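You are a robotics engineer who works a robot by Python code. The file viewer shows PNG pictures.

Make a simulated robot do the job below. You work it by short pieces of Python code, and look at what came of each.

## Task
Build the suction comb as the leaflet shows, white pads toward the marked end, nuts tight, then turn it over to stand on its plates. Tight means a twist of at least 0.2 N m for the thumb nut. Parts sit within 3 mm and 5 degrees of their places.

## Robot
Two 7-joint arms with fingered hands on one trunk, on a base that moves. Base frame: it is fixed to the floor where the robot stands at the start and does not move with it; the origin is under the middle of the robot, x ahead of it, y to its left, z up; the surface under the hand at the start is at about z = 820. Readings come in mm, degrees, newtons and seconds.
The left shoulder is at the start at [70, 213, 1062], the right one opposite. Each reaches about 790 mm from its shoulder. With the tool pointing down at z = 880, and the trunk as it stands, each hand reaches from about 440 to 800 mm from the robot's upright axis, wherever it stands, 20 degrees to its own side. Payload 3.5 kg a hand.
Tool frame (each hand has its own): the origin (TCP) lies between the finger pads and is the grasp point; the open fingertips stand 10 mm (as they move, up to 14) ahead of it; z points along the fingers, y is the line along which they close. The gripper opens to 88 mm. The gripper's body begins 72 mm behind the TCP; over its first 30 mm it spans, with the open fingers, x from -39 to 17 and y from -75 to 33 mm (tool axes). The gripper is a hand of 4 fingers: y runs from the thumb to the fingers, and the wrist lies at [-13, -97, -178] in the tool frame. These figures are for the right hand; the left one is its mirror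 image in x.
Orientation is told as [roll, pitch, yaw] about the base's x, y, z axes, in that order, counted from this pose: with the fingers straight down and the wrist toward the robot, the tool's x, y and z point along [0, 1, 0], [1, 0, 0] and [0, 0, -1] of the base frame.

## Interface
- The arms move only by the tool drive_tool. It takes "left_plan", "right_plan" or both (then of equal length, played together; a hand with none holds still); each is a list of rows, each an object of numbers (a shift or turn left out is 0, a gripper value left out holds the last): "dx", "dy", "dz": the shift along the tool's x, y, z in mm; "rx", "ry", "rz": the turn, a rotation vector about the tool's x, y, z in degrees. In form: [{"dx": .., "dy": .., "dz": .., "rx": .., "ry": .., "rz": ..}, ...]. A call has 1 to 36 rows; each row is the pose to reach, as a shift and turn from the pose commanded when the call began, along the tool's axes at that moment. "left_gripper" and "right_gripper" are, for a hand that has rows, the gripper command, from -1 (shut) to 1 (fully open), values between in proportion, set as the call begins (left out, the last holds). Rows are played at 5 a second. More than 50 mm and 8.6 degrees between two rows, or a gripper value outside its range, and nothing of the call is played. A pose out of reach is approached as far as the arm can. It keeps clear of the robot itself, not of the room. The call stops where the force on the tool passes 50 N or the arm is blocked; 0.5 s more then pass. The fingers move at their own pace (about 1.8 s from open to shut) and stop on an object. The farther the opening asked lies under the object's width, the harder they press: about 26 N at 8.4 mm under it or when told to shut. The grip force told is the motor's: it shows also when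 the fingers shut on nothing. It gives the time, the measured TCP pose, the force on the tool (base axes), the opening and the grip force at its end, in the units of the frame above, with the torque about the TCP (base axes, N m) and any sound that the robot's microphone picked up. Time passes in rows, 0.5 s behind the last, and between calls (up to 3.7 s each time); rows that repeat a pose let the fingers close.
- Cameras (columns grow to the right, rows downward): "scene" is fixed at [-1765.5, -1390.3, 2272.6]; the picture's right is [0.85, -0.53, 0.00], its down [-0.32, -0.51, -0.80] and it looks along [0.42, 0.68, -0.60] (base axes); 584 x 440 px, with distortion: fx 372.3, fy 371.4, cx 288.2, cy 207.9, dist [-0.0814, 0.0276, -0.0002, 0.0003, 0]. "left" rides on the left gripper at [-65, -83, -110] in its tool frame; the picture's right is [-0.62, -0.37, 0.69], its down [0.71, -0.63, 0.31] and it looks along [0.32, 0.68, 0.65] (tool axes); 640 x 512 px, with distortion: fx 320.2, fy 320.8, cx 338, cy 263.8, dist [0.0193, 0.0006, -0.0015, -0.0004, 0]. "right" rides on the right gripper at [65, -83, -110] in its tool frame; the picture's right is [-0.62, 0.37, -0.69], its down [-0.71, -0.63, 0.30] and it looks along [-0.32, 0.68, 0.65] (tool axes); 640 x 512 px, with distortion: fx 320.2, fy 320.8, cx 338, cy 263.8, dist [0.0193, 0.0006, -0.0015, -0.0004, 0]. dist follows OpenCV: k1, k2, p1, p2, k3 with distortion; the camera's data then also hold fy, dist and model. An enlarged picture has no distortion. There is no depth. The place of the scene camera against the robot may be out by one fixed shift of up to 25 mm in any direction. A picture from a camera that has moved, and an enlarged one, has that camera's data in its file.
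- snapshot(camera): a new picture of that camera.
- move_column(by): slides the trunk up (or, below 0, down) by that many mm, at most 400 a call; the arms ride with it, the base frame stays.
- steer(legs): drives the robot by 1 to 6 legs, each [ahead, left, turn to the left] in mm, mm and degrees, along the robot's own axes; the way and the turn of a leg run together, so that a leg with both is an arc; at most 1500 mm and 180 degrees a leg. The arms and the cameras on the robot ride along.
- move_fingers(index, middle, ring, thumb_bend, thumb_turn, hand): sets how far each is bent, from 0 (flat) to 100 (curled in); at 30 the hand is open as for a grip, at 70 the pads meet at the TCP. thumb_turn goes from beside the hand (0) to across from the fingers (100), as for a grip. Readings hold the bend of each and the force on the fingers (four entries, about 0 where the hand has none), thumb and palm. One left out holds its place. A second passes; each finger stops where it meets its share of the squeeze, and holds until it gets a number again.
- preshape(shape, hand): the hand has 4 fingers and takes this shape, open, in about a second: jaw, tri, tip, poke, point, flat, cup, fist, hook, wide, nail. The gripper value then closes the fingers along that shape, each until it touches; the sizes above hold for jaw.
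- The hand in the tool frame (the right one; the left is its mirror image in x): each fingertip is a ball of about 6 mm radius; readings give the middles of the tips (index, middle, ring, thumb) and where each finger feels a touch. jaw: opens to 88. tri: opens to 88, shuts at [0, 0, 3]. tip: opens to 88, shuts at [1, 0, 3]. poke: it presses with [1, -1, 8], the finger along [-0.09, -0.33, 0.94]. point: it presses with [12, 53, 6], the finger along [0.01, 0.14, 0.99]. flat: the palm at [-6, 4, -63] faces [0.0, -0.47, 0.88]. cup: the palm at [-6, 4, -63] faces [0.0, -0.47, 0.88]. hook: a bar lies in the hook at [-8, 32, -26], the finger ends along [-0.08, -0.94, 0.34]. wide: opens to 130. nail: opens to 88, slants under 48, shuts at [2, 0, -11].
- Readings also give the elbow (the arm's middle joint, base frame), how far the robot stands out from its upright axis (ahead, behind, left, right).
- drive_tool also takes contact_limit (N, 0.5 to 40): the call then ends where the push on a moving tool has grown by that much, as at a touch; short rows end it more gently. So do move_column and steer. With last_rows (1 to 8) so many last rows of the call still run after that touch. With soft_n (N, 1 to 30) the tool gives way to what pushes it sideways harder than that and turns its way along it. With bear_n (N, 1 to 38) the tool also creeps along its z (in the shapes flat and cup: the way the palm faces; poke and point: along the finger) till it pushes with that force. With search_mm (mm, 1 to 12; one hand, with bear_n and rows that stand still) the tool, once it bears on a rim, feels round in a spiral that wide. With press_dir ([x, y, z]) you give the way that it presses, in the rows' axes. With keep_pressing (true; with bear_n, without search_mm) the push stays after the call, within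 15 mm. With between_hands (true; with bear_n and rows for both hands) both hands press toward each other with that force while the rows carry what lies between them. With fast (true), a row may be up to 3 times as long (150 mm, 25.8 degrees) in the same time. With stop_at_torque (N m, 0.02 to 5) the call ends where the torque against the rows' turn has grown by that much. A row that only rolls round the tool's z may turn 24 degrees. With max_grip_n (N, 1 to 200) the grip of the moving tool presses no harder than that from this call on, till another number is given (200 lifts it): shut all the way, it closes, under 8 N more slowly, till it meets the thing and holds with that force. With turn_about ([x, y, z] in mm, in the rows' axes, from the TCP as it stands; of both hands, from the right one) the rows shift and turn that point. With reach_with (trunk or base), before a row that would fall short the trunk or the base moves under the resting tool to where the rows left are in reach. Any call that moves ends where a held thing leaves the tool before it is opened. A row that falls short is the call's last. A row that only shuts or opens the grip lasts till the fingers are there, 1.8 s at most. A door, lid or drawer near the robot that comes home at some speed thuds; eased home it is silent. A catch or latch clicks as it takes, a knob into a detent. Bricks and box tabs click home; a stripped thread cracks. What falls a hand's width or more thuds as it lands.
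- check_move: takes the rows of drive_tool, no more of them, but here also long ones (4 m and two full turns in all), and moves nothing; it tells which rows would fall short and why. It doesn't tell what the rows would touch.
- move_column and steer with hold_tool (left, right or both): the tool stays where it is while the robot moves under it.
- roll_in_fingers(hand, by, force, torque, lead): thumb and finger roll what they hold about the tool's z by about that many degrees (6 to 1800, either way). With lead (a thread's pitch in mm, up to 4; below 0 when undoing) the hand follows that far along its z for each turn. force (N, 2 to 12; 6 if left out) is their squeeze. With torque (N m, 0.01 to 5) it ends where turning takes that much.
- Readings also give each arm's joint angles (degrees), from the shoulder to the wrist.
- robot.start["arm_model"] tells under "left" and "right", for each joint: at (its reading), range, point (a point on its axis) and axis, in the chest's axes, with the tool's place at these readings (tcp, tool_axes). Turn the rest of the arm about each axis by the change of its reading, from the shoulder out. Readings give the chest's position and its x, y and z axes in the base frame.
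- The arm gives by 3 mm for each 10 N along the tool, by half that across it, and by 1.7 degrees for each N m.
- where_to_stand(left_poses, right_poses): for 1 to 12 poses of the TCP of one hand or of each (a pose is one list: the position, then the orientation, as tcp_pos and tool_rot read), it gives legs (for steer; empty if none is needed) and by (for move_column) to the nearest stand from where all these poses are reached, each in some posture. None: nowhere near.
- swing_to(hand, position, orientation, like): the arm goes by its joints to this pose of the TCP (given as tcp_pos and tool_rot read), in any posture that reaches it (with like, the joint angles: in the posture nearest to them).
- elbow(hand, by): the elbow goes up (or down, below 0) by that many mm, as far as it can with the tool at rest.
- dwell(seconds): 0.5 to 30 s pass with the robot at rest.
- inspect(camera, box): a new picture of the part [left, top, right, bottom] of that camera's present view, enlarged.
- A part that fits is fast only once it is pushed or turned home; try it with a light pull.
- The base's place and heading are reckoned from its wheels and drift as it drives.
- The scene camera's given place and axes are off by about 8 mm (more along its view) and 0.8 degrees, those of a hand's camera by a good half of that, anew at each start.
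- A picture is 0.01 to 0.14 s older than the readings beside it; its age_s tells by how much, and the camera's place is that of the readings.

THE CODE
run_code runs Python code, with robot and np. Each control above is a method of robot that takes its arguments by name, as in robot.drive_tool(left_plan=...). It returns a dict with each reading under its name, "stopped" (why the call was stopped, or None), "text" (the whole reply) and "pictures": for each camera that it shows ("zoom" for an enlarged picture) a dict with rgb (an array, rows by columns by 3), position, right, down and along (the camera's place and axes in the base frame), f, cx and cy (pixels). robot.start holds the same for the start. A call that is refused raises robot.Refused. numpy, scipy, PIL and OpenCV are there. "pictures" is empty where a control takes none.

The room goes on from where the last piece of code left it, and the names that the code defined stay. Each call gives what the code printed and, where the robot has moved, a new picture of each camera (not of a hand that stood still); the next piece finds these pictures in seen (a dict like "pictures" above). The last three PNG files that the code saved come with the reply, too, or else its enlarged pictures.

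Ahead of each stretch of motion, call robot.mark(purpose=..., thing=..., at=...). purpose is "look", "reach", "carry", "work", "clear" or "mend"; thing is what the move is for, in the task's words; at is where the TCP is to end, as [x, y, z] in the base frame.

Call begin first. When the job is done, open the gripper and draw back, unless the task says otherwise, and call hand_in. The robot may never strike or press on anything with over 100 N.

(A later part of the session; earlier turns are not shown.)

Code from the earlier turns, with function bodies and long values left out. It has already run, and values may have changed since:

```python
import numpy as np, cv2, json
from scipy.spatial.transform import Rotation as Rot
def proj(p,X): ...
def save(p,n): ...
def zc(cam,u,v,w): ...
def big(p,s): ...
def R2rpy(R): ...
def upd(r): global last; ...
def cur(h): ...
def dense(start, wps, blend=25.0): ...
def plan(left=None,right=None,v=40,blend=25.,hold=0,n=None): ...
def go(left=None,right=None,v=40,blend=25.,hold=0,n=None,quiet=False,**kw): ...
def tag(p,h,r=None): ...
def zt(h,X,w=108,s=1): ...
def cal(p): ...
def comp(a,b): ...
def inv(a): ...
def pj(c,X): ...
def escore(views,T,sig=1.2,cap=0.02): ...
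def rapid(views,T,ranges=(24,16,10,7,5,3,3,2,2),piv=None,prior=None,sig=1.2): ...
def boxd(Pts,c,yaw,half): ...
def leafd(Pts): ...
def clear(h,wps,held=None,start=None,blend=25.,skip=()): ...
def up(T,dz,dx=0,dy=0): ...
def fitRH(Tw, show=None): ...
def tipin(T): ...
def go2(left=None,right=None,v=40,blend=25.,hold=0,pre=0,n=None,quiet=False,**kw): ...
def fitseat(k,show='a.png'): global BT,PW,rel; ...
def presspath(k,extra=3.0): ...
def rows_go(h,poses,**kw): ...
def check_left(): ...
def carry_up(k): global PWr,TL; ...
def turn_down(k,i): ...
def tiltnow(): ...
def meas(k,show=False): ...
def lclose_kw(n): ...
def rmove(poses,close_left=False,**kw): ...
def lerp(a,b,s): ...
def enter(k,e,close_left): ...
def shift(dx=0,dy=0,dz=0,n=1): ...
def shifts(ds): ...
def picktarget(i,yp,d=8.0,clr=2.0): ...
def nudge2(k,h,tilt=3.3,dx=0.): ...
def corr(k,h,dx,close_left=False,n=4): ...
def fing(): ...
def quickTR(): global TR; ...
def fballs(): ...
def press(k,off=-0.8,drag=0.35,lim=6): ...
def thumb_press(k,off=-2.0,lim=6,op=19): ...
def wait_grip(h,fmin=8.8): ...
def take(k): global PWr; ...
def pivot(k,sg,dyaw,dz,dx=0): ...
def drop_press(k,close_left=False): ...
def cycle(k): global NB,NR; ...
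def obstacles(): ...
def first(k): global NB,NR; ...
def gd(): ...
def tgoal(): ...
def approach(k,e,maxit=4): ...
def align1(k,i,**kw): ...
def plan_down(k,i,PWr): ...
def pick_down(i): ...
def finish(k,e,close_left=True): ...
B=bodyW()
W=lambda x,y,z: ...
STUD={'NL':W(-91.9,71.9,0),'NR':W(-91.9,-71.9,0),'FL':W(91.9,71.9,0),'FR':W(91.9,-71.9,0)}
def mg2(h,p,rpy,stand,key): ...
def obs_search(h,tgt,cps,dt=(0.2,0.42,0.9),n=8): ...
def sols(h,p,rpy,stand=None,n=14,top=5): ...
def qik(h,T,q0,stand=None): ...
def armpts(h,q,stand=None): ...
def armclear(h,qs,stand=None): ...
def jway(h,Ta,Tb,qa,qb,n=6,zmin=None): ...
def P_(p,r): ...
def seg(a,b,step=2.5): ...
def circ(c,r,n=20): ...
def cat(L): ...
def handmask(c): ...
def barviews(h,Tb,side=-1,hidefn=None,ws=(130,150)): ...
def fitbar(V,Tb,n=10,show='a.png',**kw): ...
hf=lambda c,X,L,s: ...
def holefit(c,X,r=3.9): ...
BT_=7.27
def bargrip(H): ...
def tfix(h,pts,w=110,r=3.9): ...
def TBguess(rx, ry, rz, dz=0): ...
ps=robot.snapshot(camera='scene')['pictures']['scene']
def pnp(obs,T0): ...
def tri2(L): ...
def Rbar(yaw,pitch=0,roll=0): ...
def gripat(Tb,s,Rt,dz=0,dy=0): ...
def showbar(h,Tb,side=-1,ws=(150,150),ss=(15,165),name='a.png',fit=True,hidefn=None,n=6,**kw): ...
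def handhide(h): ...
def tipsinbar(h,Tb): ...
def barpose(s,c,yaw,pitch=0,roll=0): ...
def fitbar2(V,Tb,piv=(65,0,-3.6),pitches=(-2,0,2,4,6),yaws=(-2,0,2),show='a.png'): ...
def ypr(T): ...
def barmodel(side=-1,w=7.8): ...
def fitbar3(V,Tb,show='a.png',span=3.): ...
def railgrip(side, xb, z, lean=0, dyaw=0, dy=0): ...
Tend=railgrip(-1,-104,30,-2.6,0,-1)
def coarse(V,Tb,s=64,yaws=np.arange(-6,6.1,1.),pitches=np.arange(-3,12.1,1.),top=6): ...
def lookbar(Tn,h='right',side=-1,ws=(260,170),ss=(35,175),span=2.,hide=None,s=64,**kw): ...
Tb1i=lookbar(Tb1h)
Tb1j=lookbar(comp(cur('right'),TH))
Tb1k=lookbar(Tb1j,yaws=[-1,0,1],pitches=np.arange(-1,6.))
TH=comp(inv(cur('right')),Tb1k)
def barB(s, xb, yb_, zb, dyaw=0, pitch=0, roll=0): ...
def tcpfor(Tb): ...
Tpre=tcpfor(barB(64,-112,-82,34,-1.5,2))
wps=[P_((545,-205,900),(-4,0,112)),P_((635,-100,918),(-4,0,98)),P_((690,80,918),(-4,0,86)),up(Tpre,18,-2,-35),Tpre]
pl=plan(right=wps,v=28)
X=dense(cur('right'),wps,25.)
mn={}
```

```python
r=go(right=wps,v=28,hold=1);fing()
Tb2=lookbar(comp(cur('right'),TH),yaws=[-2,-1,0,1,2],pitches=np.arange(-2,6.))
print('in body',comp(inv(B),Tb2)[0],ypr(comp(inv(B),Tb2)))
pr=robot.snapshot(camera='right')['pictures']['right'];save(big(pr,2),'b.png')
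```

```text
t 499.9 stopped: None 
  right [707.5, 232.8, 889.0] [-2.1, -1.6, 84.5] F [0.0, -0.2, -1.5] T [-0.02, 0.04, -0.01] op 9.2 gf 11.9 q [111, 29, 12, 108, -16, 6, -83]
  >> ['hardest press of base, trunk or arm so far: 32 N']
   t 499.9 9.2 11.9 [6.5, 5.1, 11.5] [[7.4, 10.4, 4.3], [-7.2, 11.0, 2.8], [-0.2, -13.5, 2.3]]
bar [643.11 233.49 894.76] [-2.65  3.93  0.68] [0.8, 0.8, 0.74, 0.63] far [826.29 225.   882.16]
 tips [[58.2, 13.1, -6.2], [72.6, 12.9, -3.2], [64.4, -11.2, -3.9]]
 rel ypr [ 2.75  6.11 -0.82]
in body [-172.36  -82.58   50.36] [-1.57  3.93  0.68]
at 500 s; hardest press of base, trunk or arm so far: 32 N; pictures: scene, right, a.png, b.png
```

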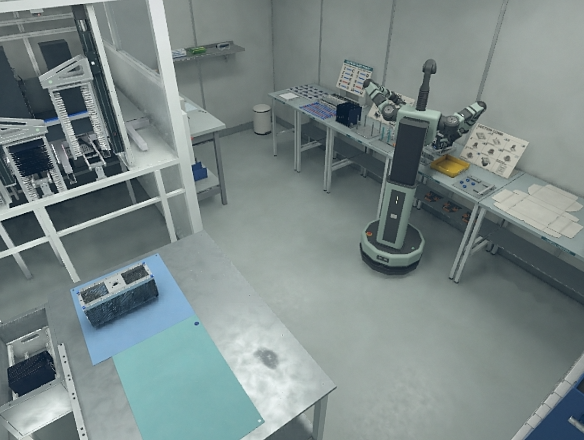

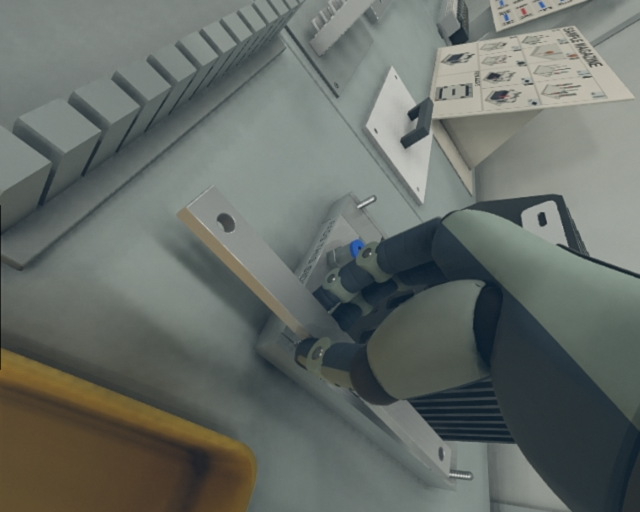

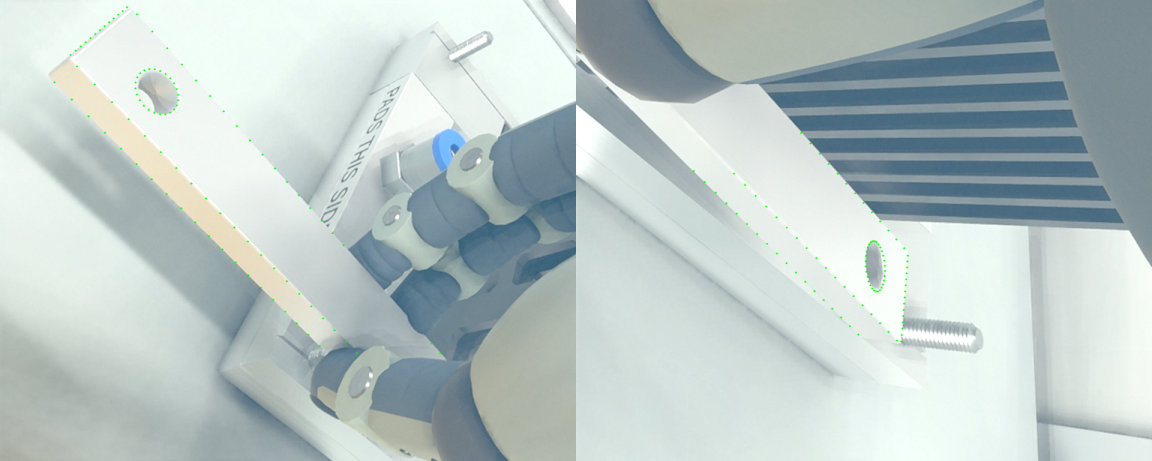

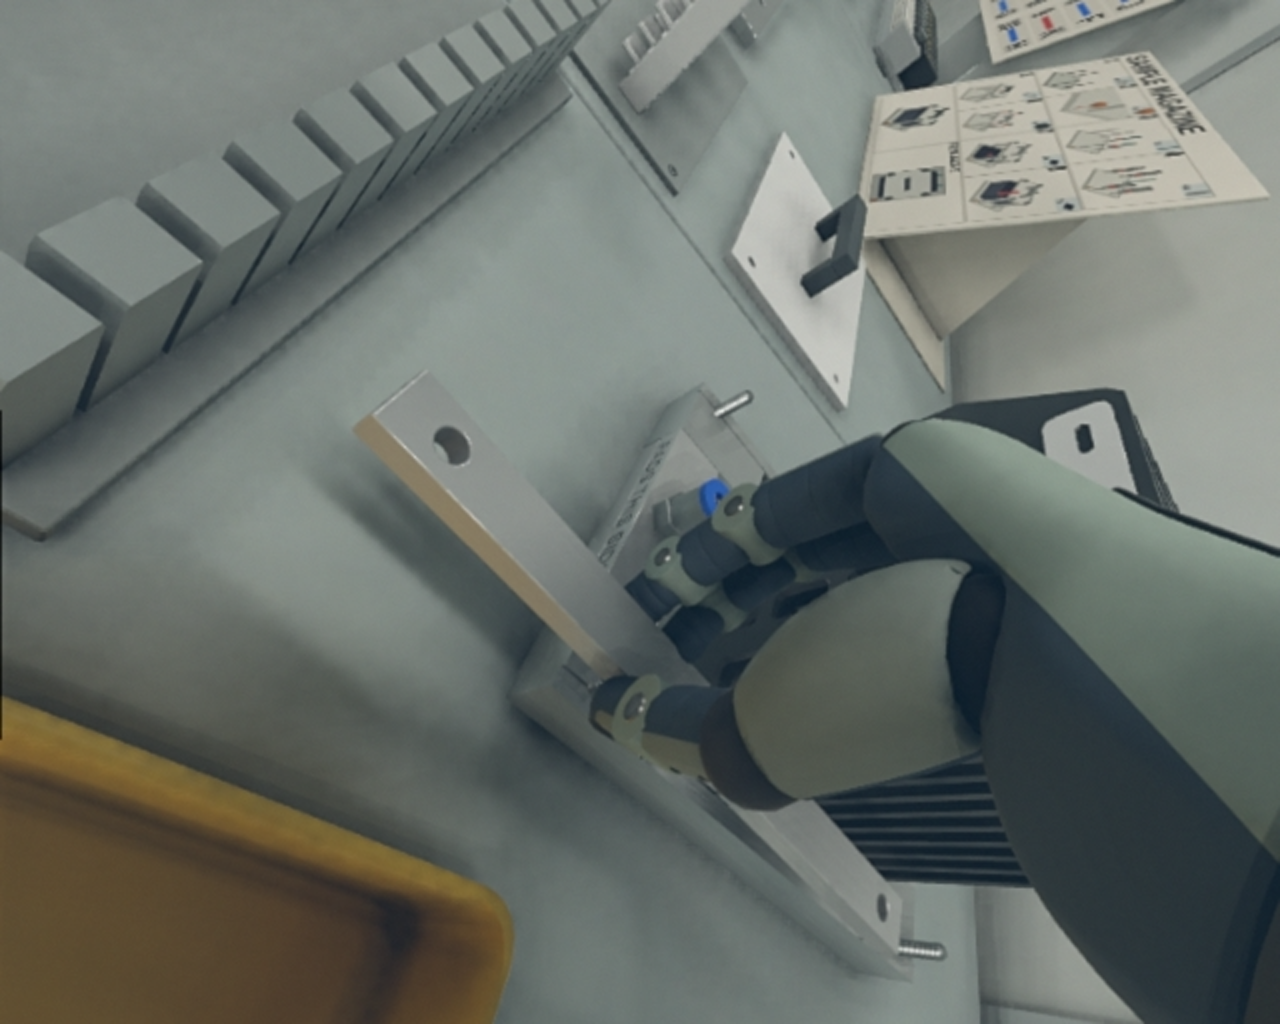

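```python
def studmodel(x,y,cam,h=18.6,r=2.5):
    d=np.array([x,y,0.])-cam;d[2]=0;d/=np.linalg.norm(d);n=np.array([-d[1],d[0],0])
    return cat([seg(np.array([x,y,1.])+s*r*n,np.array([x,y,h-1.5])+s*r*n,1.) for s in(-1,1)]+[circ((x,y,h),1.5,10)])
def draw2(c,T,M,im,col=(0,255,0)):
    for u in pj(c,T[0]+M[0]@T[1].T)[0]: cv2.circle(im,(int(u[0]*8),int(u[1]*8)),10,col,-1,cv2.LINE_AA,3)
    return im
print({k:comp(inv(B),(np.r_[v[:2],844.4],np.eye(3)))[0].round(1).tolist() for k,v in STUD.items()})
ims=[]
for nm,(x,y) in dict(NL=(-91.9,71.9),FR=(91.9,-71.9),NR=(-91.9,-71.9)).items():
    c=cal(zt('right',W(x,y,5),108,1));cb=comp(inv(B),(c['position'],np.eye(3)))[0]
    M=cat([studmodel(x,y,cb),seg((np.sign(x)*104.3,np.sign(y)*80,0),(np.sign(x)*104.3,np.sign(y)*50,0)),seg((np.sign(x)*104.3,np.sign(y)*80,0),(np.sign(x)*60,np.sign(y)*80,0))])
    ims.append(draw2(c,B,M,c['rgb'].copy()))
save(np.hstack(ims),'a.png')
pl_=robot.snapshot(camera='left')['pictures']['left'];save(big(pl_,2),'b.png')
```

```text
{'NL': [-91.9, 71.9, 0.0], 'NR': [-91.9, -71.9, 0.0], 'FL': [91.9, 71.9, 0.0], 'FR': [91.9, -71.9, 0.0]}
at 500 s; hardest press of base, trunk or arm so far: 32 N; pictures: a.png, b.png
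```

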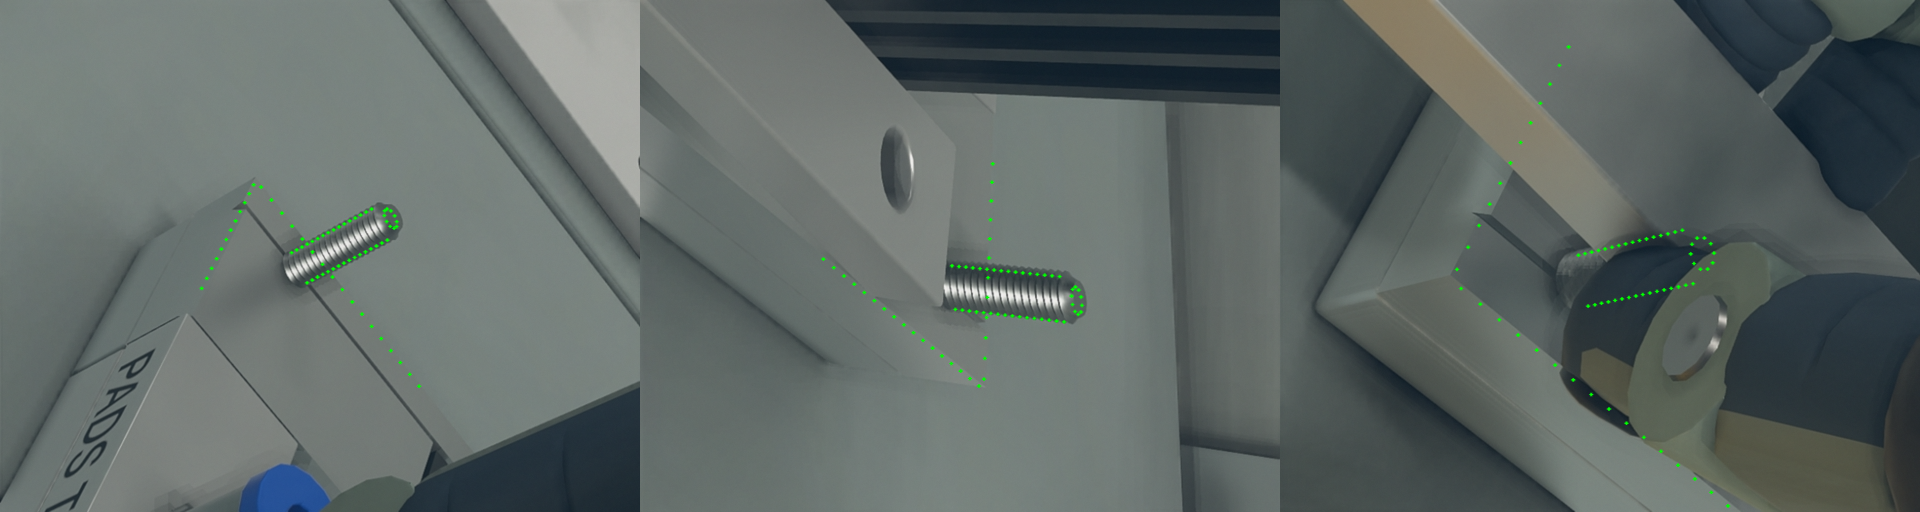

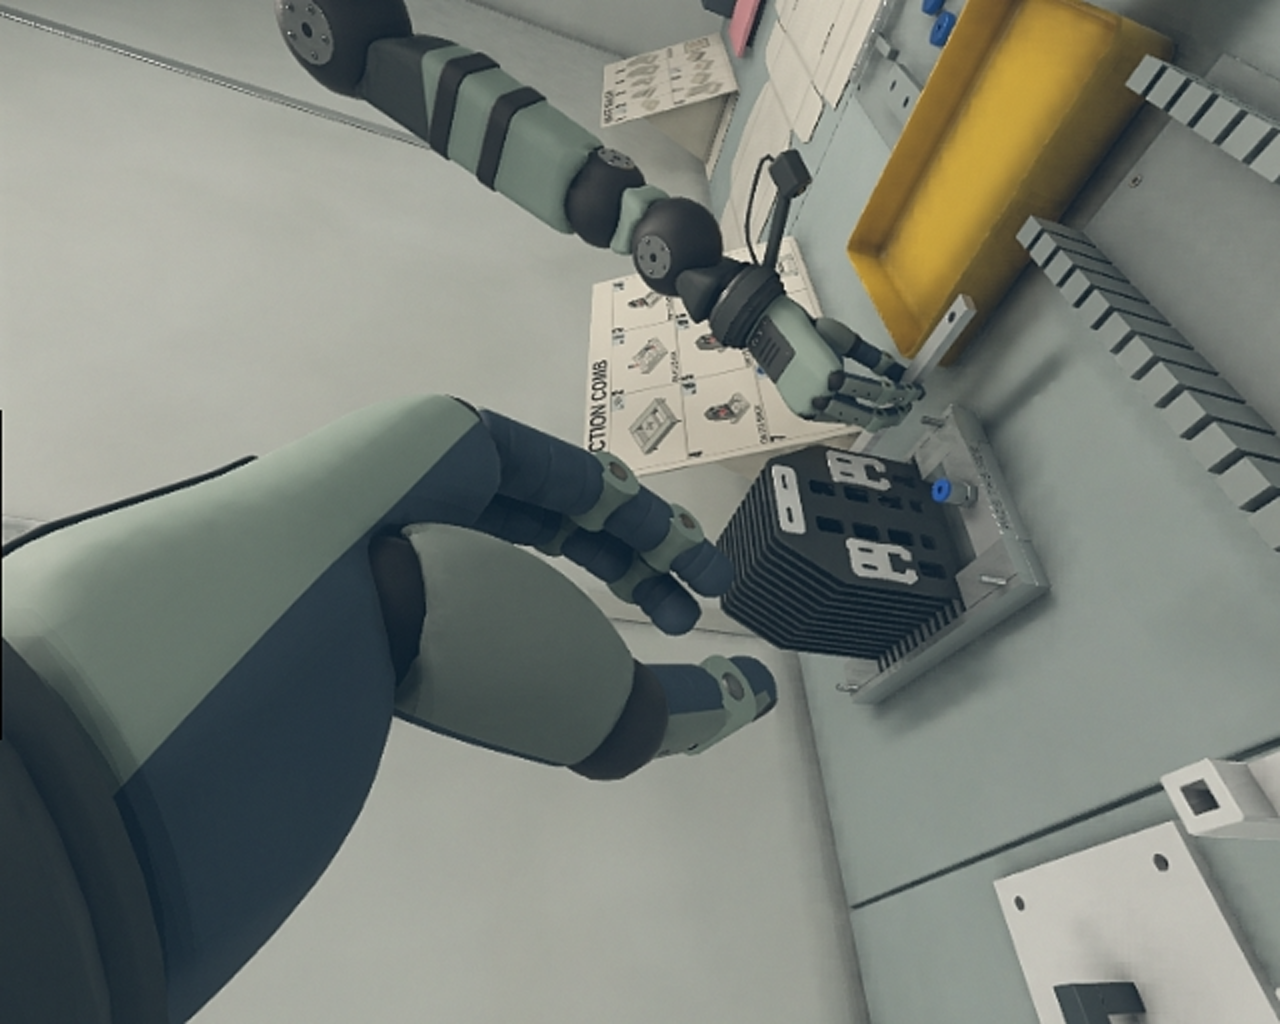

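```python
z=tag(zc('left',*proj(pl_,W(0,72,0)),108),'left');save(big(z,2),'a.png')
z=tag(zc('left',*proj(pl_,W(-92,-72,30)),108),'left');save(big(z,2),'b.png')
z=zc('scene',*proj(ps,W(0,-72,20)),40);save(big(z,2),'c.png')
```

```text
at 500 s; hardest press of base, trunk or arm so far: 32 N; pictures: a.png, b.png, c.png
```

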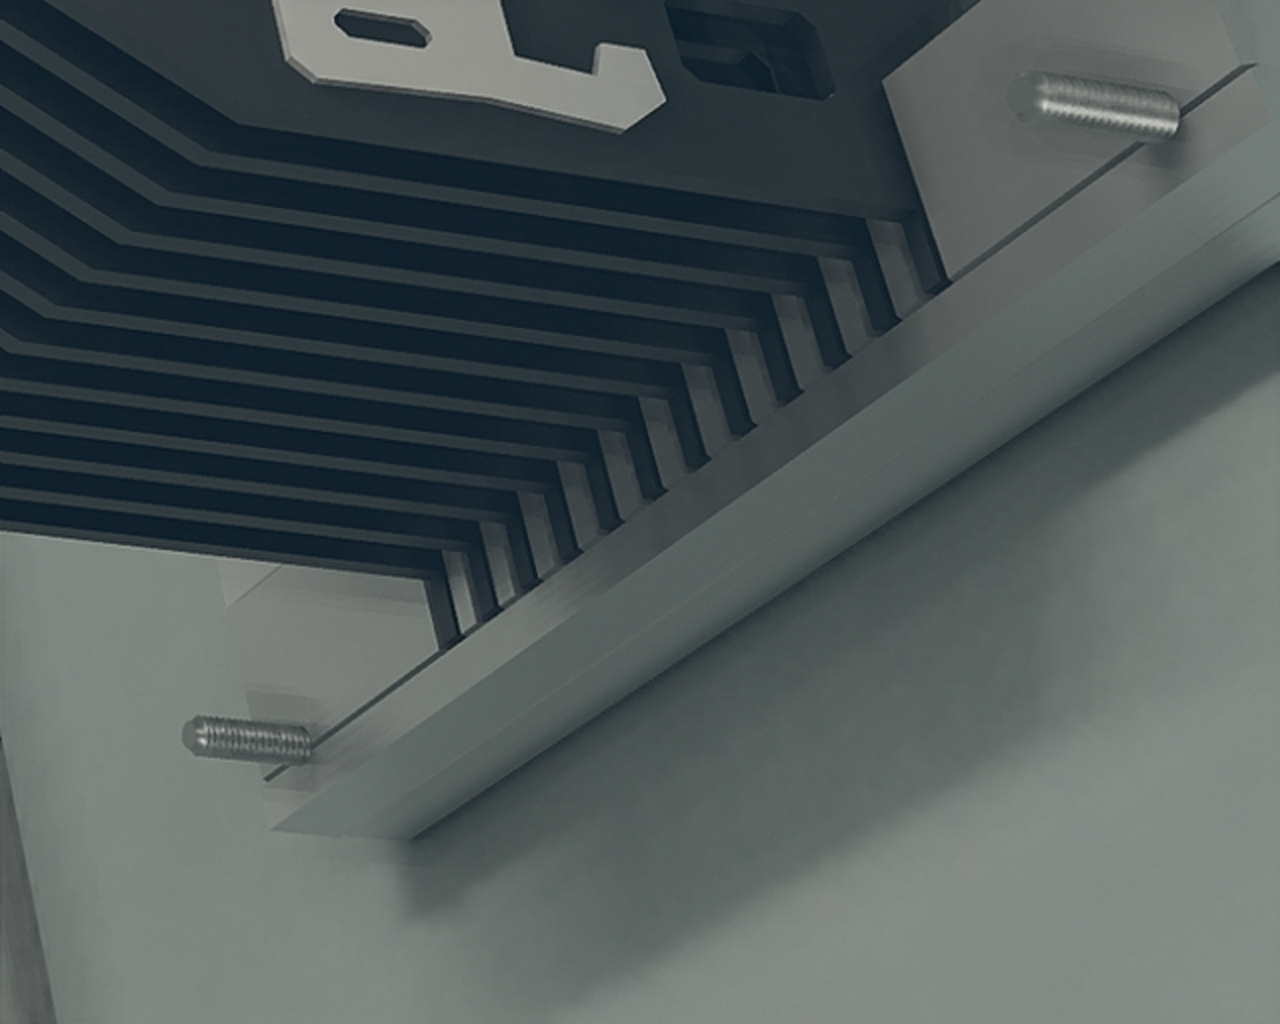

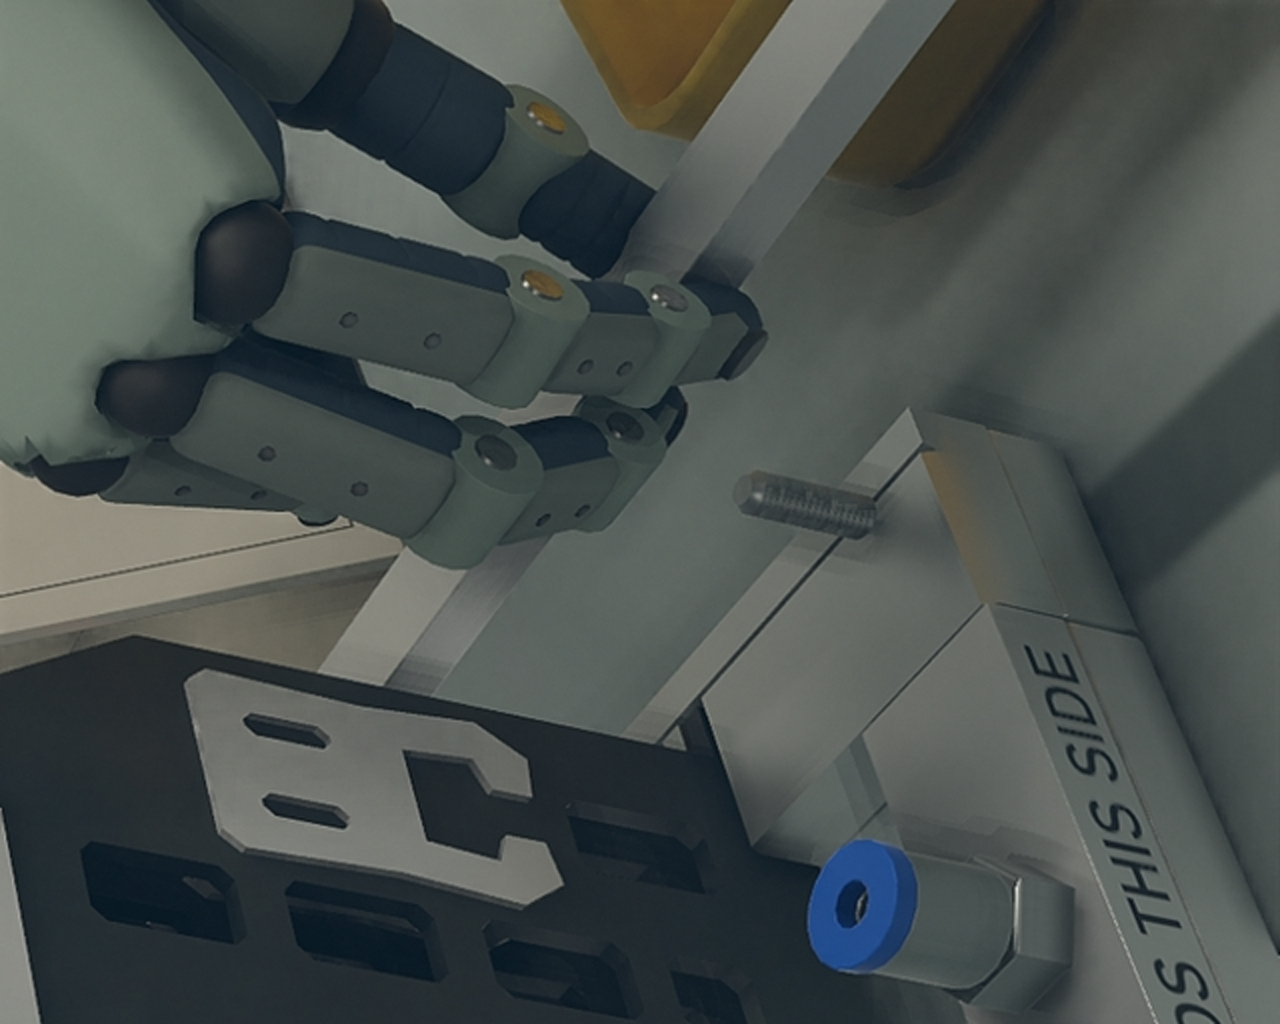

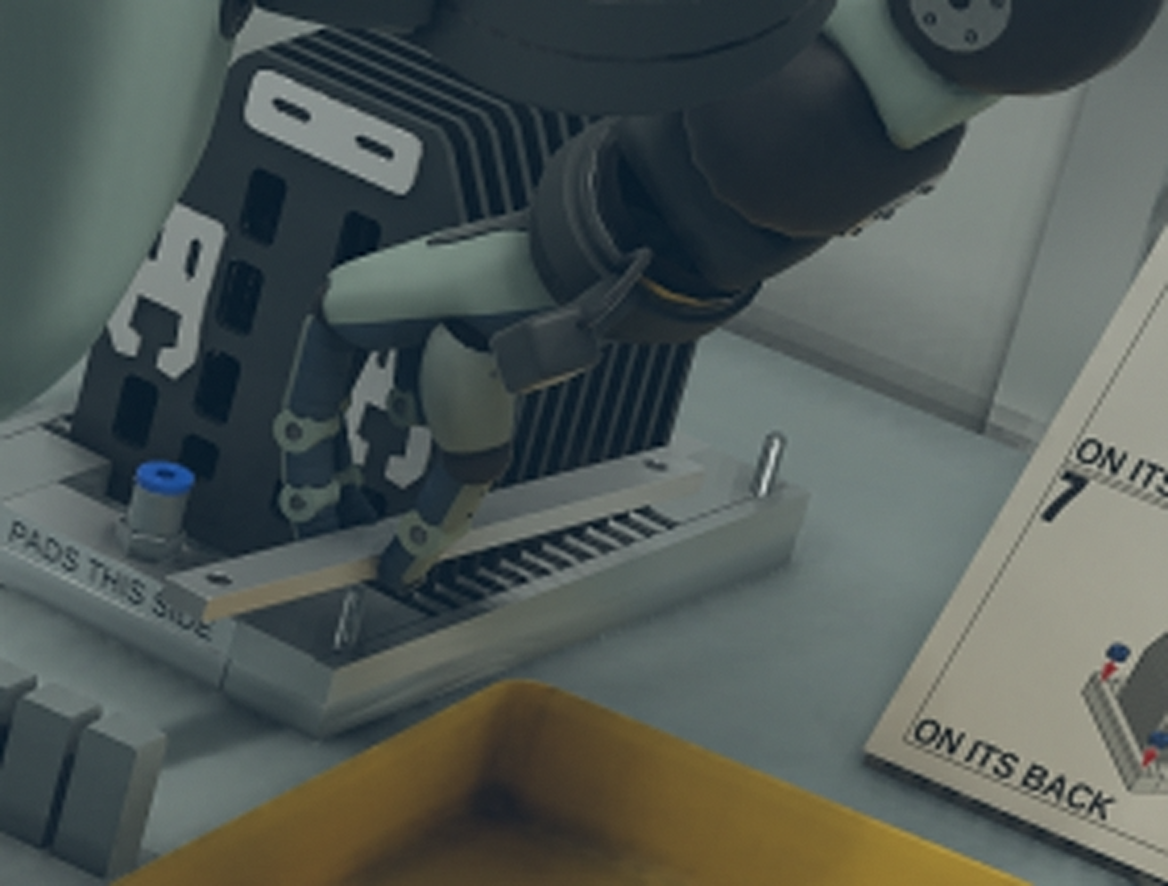

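```python
def bodyedges(cb,studs):
    L=[]
    for x,y in studs: L+=[studmodel(x,y,cb,19.,2.9)]
    L+=[seg((-104.3,-80,0),(-104.3,80,0),2.5),seg((-104.3,-80,0),(104.3,-80,0),3),seg((-104.3,80,0),(-60,80,0),2.5),seg((104.3,-80,0),(104.3,-50,0),2),circ((-91.9,0,25),7,24)]
    return cat(L)
def hid_bar(cpos,X,Tb,m=1.0):
    # is the sight line to X cut by the bar's box
    o=Tb[1].T@(cpos-Tb[0]);D=(X-cpos)@Tb[1];lo=np.array([-12.6-m,-7.8-m,-BT_-m]);hi=np.array([196.4+m,7.8+m,m])
    t1=(lo-o)/D;t2=(hi-o)/D;tn=np.minimum(t1,t2).max(1);tf=np.maximum(t1,t2).min(1);return (tn<tf)&(tn<0.995)
def hid_stack(cpos,X,Bc):
    o=Bc[1].T@(cpos-Bc[0]);D=(X-cpos)@Bc[1];h=np.zeros(len(X),bool)
    for t in np.linspace(.2,.995,90):
        P=o+D*t;h|=(np.abs(P[:,0])<56)&(P[:,2]>0)&(P[:,2]<138)&(np.abs(P[:,1])<np.minimum(63.5,63.5-(P[:,2]-89)*0.625))
    return h
def lookB(Tb,B0=None,centers=((-92,40,5,200),(-97,-65,0,130),(92,-72,5,130)),h='right',show='b.png',bars=()):
    B0=B0 or B;p0=robot.snapshot(camera=h)['pictures'][h];V=[];hh=handhide(h) if h=='right' else None
    for x,y,z,w in centers:
        u,v=proj(p0,B0[0]+B0[1]@[x,y,z]);c=cal(tag(big(zc(h,u,v,w),1.5),h));c={k:v_ for k,v_ in c.items() if not k.startswith('g')}
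        cb=B0[1].T@(c['position']-B0[0]);M=bodyedges(cb,[(-91.9,71.9),(91.9,-71.9),(-91.9,-71.9),(91.9,71.9)]);X=B0[0]+M[0]@B0[1].T;uv=pj(c,X)[0]
        hid=(uv<10).any(1)|(uv[:,0]>c['rgb'].shape[1]-10)|(uv[:,1]>c['rgb'].shape[0]-10)|hid_stack(c['position'],X,B0)
        for T in ([Tb] if Tb is not None else [])+list(bars): hid|=hid_bar(c['position'],X,T,1.5)
        if hh: hid|=hh(c,X,None,None)
        if (~hid).sum()>3: V.append((c,(M[0][~hid],M[1][~hid])))
    best=[]
    for d in [(0,0,0),(1.5,0,0),(-1.5,0,0),(0,1.5,0),(0,-1.5,0),(0,0,1.5),(0,0,-1.5)]:
        T=rapid(V,(B0[0]+d,B0[1]),ranges=(12,8,5,3,2),piv=np.zeros(3),prior=[.05,.05,.05,2e5,2e5,2e5]);best.append((escore(V,T),T))
    s,T=max(best,key=lambda x:x[0])
    if show: save(cv2.resize(np.hstack([draw2(c,T,M,c['rgb'].copy()) for c,M in V]),None,fx=.6,fy=.6,interpolation=cv2.INTER_AREA),show)
    print('body',(T[0]-B[0]).round(1),ypr(T),round(s,2));return T
def barinB(Tb,Bc):
    T=comp(inv(Bc),Tb);s=(-91.9-T[0][0])/T[1][0,0];u=lambda s:(T[0]+T[1]@[s,0,-BT_]).round(1)
    print(' in body: ypr',ypr(T),'s at near stud %.1f'%s,'under there',u(s),'near hole',u(0),'far hole',u(183.8),'far end',u(196.4));return T
Bc=lookB(Tb2);barinB(Tb2,Bc)
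```

```text
body [-0.   0.4  0.1] [-1.15 -0.2   0.08] 0.65
 in body: ypr [-1.51  4.13  0.59] s at near stud 80.4 under there [-92.4 -85.1  37.9] near hole [-172.6  -83.    43.7] far hole [ 10.7 -87.9  30.5] far end [ 23.2 -88.2  29.6]
at 500 s; hardest press of base, trunk or arm so far: 32 N; pictures: b.png
```

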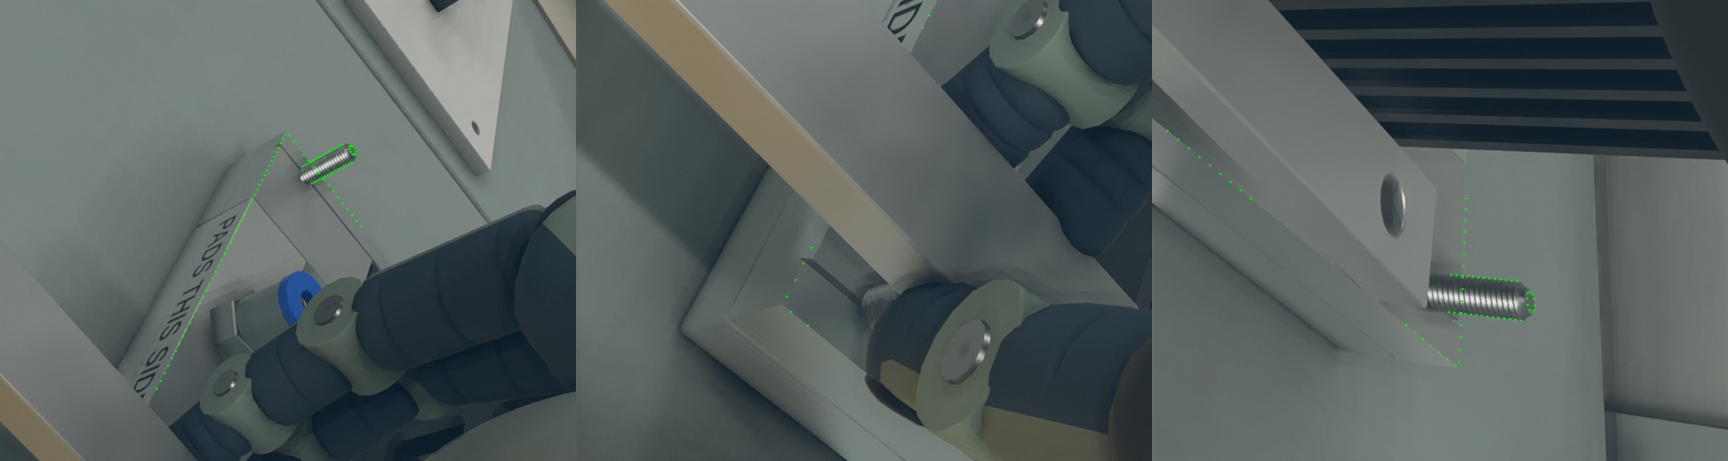

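```python
def barB(s,xb,yb_,zb,dyaw=0,pitch=0,roll=0,Bc=None):
    Bc=Bc or B;Rm=Bc[1]@Rbar(dyaw,pitch,roll);return (Bc[0]+Bc[1]@[xb,yb_,zb]-Rm@[s,0,-BT_],Rm)
def tcpfor(Tb): return comp(Tb,inv(TH))
TH=comp(inv(cur('right')),Tb2)
Tg=tcpfor(barB(75,-91.9,-71.9,22.8,-0.9,8.5,0,Bc));print(Tg[0],R2rpy(Tg[1]),comp(inv(B),Tg)[0],clear('right',[Tg]))
r=go(right=[Tg],n=6,hold=1);fing()
Tb3=lookbar(comp(cur('right'),TH),yaws=[-1,0,1],pitches=np.arange(-1,4.));Bc=lookB(Tb3);_=barinB(Tb3,Bc)
z=tag(zc('left',*proj(pl_,W(-80,-72,50)),130),'left');save(big(z,2),'c.png')
```

```text
[714.22 245.74 874.27] [ 2.24 -0.8  85.09] [-101.5   -68.99   29.87] {('hand', 'body'): (-8, 0.96, 0), ('hand', 'stack'): (5, 0.96, 5)}
t 501.4 stopped: None 
  right [712.7, 245.8, 871.5] [2.5, -0.7, 84.9] F [-0.8, -0.3, 0.4] T [-0.02, 0.02, -0.01] op 9.2 gf 12.2 q [107, 27, 14, 100, -16, -1, -79]
  >> ['hardest press of base, trunk or arm so far: 32 N']
   t 501.4 9.2 12.2 [6.4, 5.1, 11.5] [[7.4, 10.4, 4.3], [-7.2, 11.0, 2.8], [-0.2, -13.5, 2.3]]
bar [649.32 246.57 881.11] [-2.21  8.03 -0.43] [0.73, 0.65, 0.65, 0.64] far [831.18 239.55 855.42]
 tips [[57.7, 12.5, -5.4], [72.0, 12.4, -2.4], [63.9, -11.8, -3.3]]
 rel ypr [ 2.78  5.57 -1.26]
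body [-0.3  1.  -1.7] [-1.21 -0.16  0.05] 0.68
 in body: ypr [-1.    8.19 -0.48] s at near stud 74.7 under there [-92.9 -72.1  21.1] near hole [-166.9  -70.8   31.7] far hole [ 15.  -74.    5.5] far end [ 27.5 -74.2   3.7]
at 501 s; hardest press of base, trunk or arm so far: 32 N; pictures: scene, right, a.png, b.png, c.png
```

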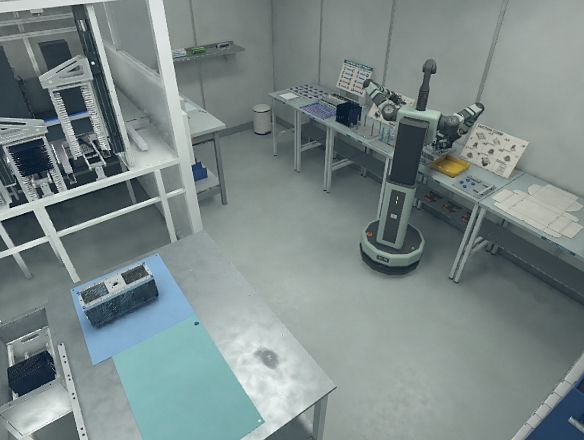

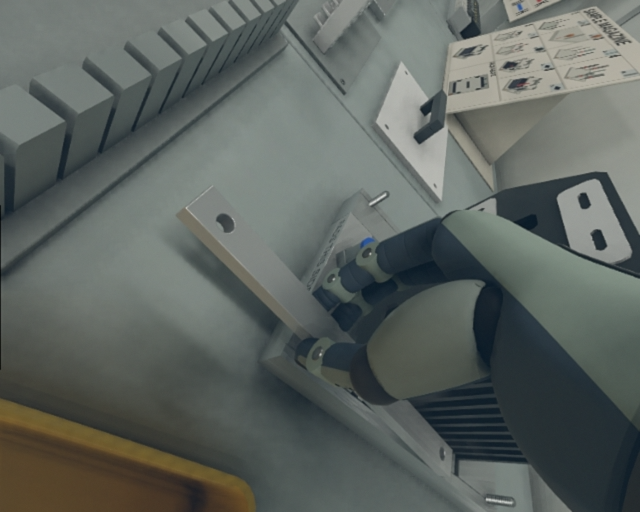

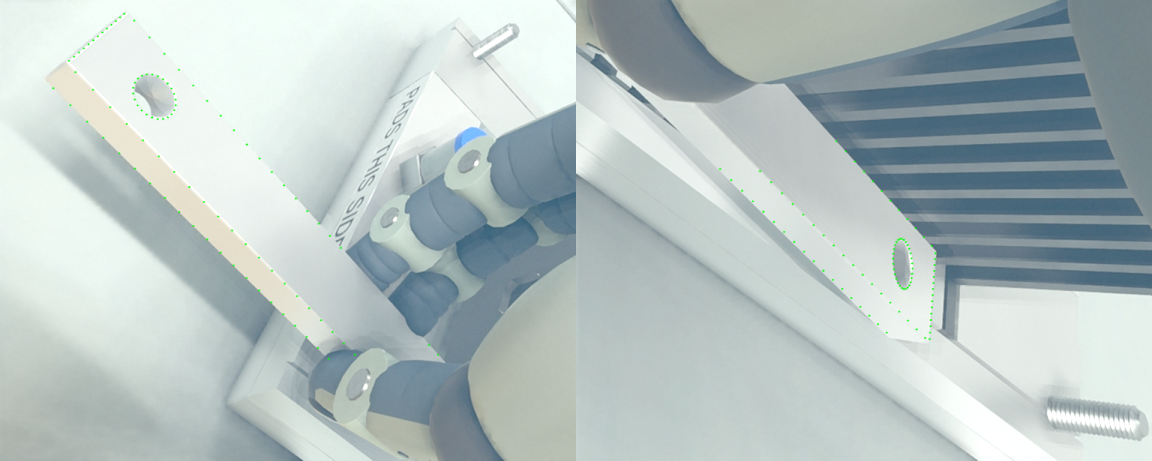

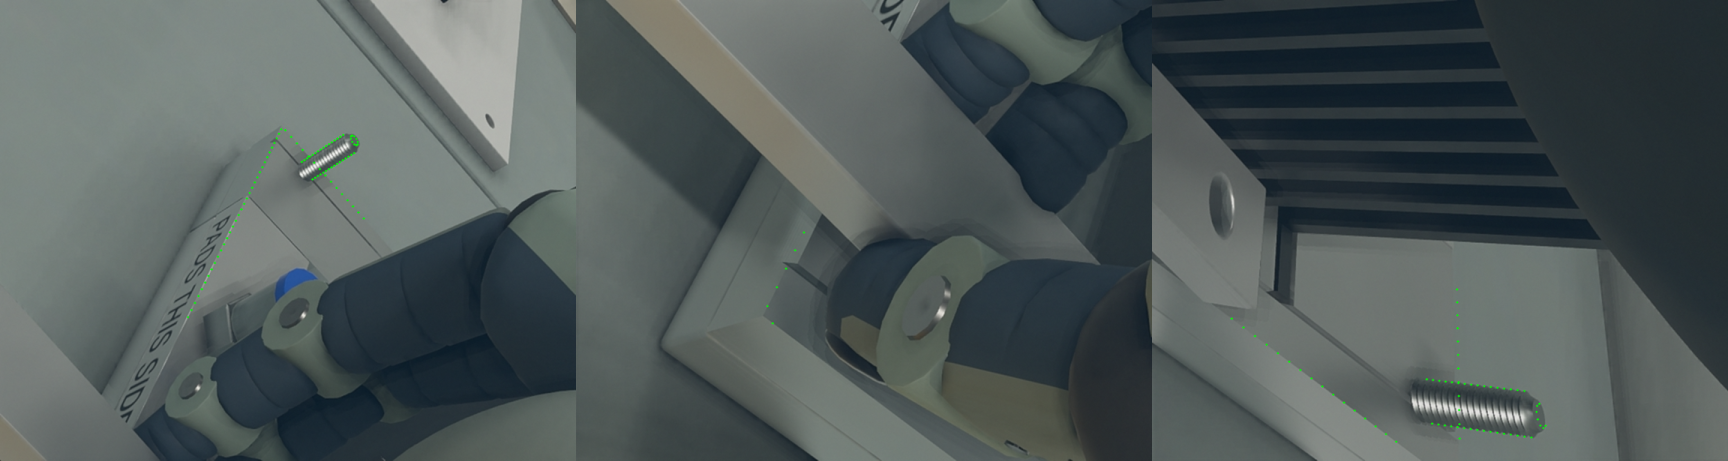

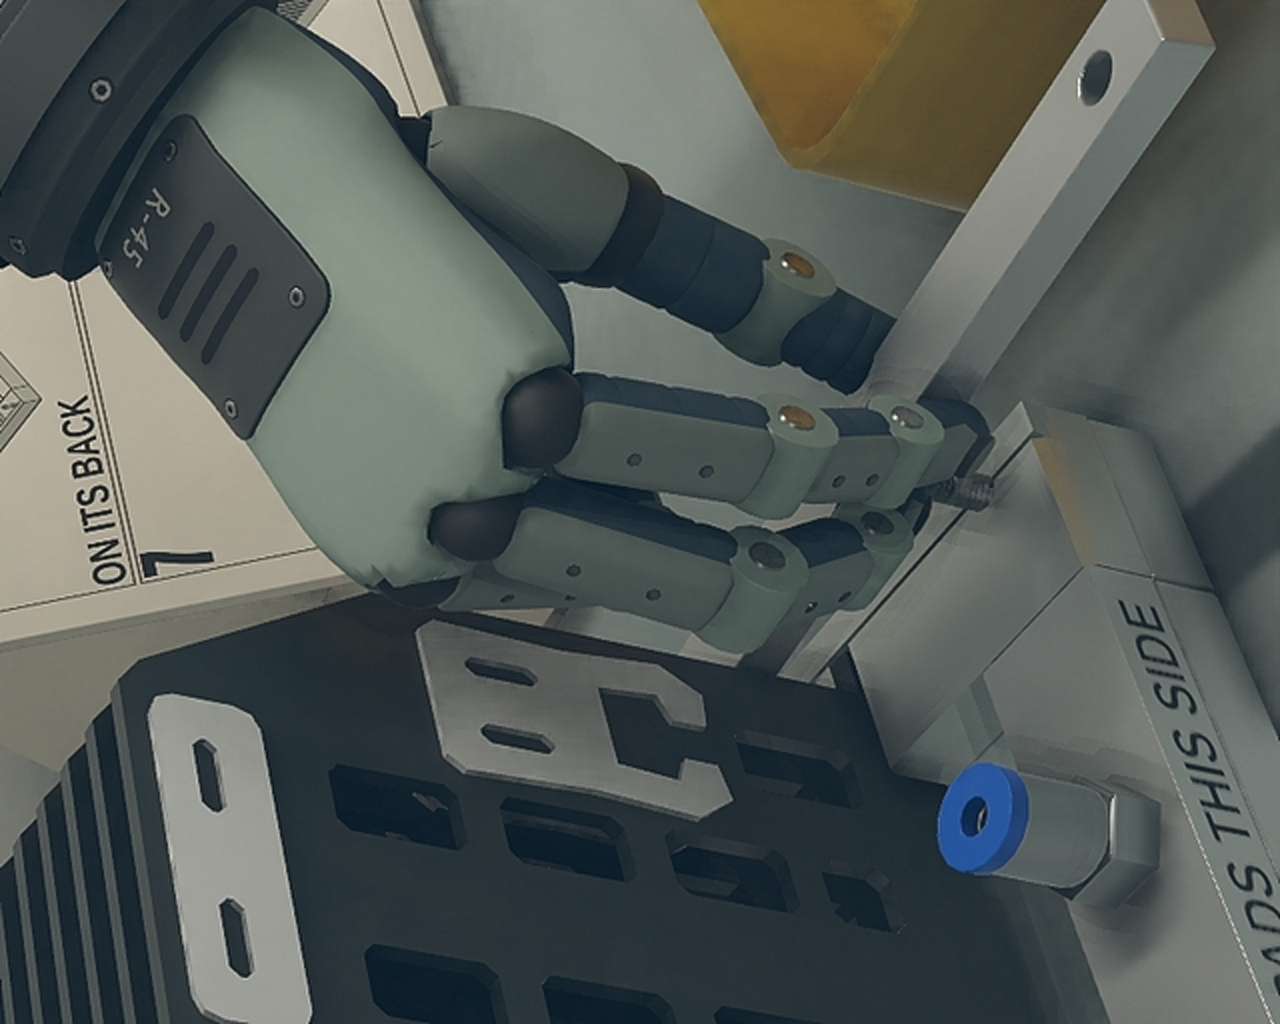

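```python
t0,R0_=cur('right')
ps_=[(t0+[0,0,-d],B[1]@Rbar(0,p,0)@B[1].T@R0_) for d,p in ((0.9,.15),(1.8,.3),(2.6,.45),(3.3,.5),(4.0,.5))]
r=rows_go('right',ps_,contact_limit=1.5);fing()
Tb3=lookbar(comp(cur('right'),TH),yaws=[-1,0,1],pitches=np.arange(-2,3.));Bc=lookB(Tb3);_=barinB(Tb3,Bc)
z=zc('scene',*proj(ps,W(-50,-72,20)),40);save(big(z,2),'c.png')
```

```text
t 502.7 stopped: stopped in row 4 (right hand): the force on the tool changed by as much as was asked; the commanded pose now lies on the row's line, as far along as the tool got 
  right [712.8, 246.4, 870.7] [2.5, -0.7, 84.9] F [1.6, 0.2, 1.2] T [-0.03, 0.0, 0.02] op 9.2 gf 11.7 q [106, 27, 14, 100, -16, -1, -79]
  >> ['hardest press of base, trunk or arm so far: 32 N']
   t 502.7 9.2 11.7 [6.2, 5.3, 11.6] [[7.4, 10.4, 4.3], [-6.6, 10.3, 3.0], [-0.2, -13.5, 2.3]]
bar [649.04 247.12 878.49] [-2.48  5.77 -0.38] [0.74, 0.74, 0.6, 0.59] far [831.74 239.22 860.02]
 tips [[57.5, 12.9, -5.8], [71.4, 12.1, -3.7], [63.9, -11.4, -3.9]]
 rel ypr [ 2.54  3.3  -1.19]
body [-1.1  1.  -0.6] [-1.3  -0.37 -0.16] 0.61
 in body: ypr [-1.16  6.14 -0.22] s at near stud 73.6 under there [-92.7 -72.1  20.5] near hole [-165.8  -70.6   28.4] far hole [ 16.9 -74.3   8.7] far end [ 29.4 -74.5   7.3]
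at 503 s; hardest press of base, trunk or arm so far: 32 N; pictures: scene, a.png, b.png, c.png
```

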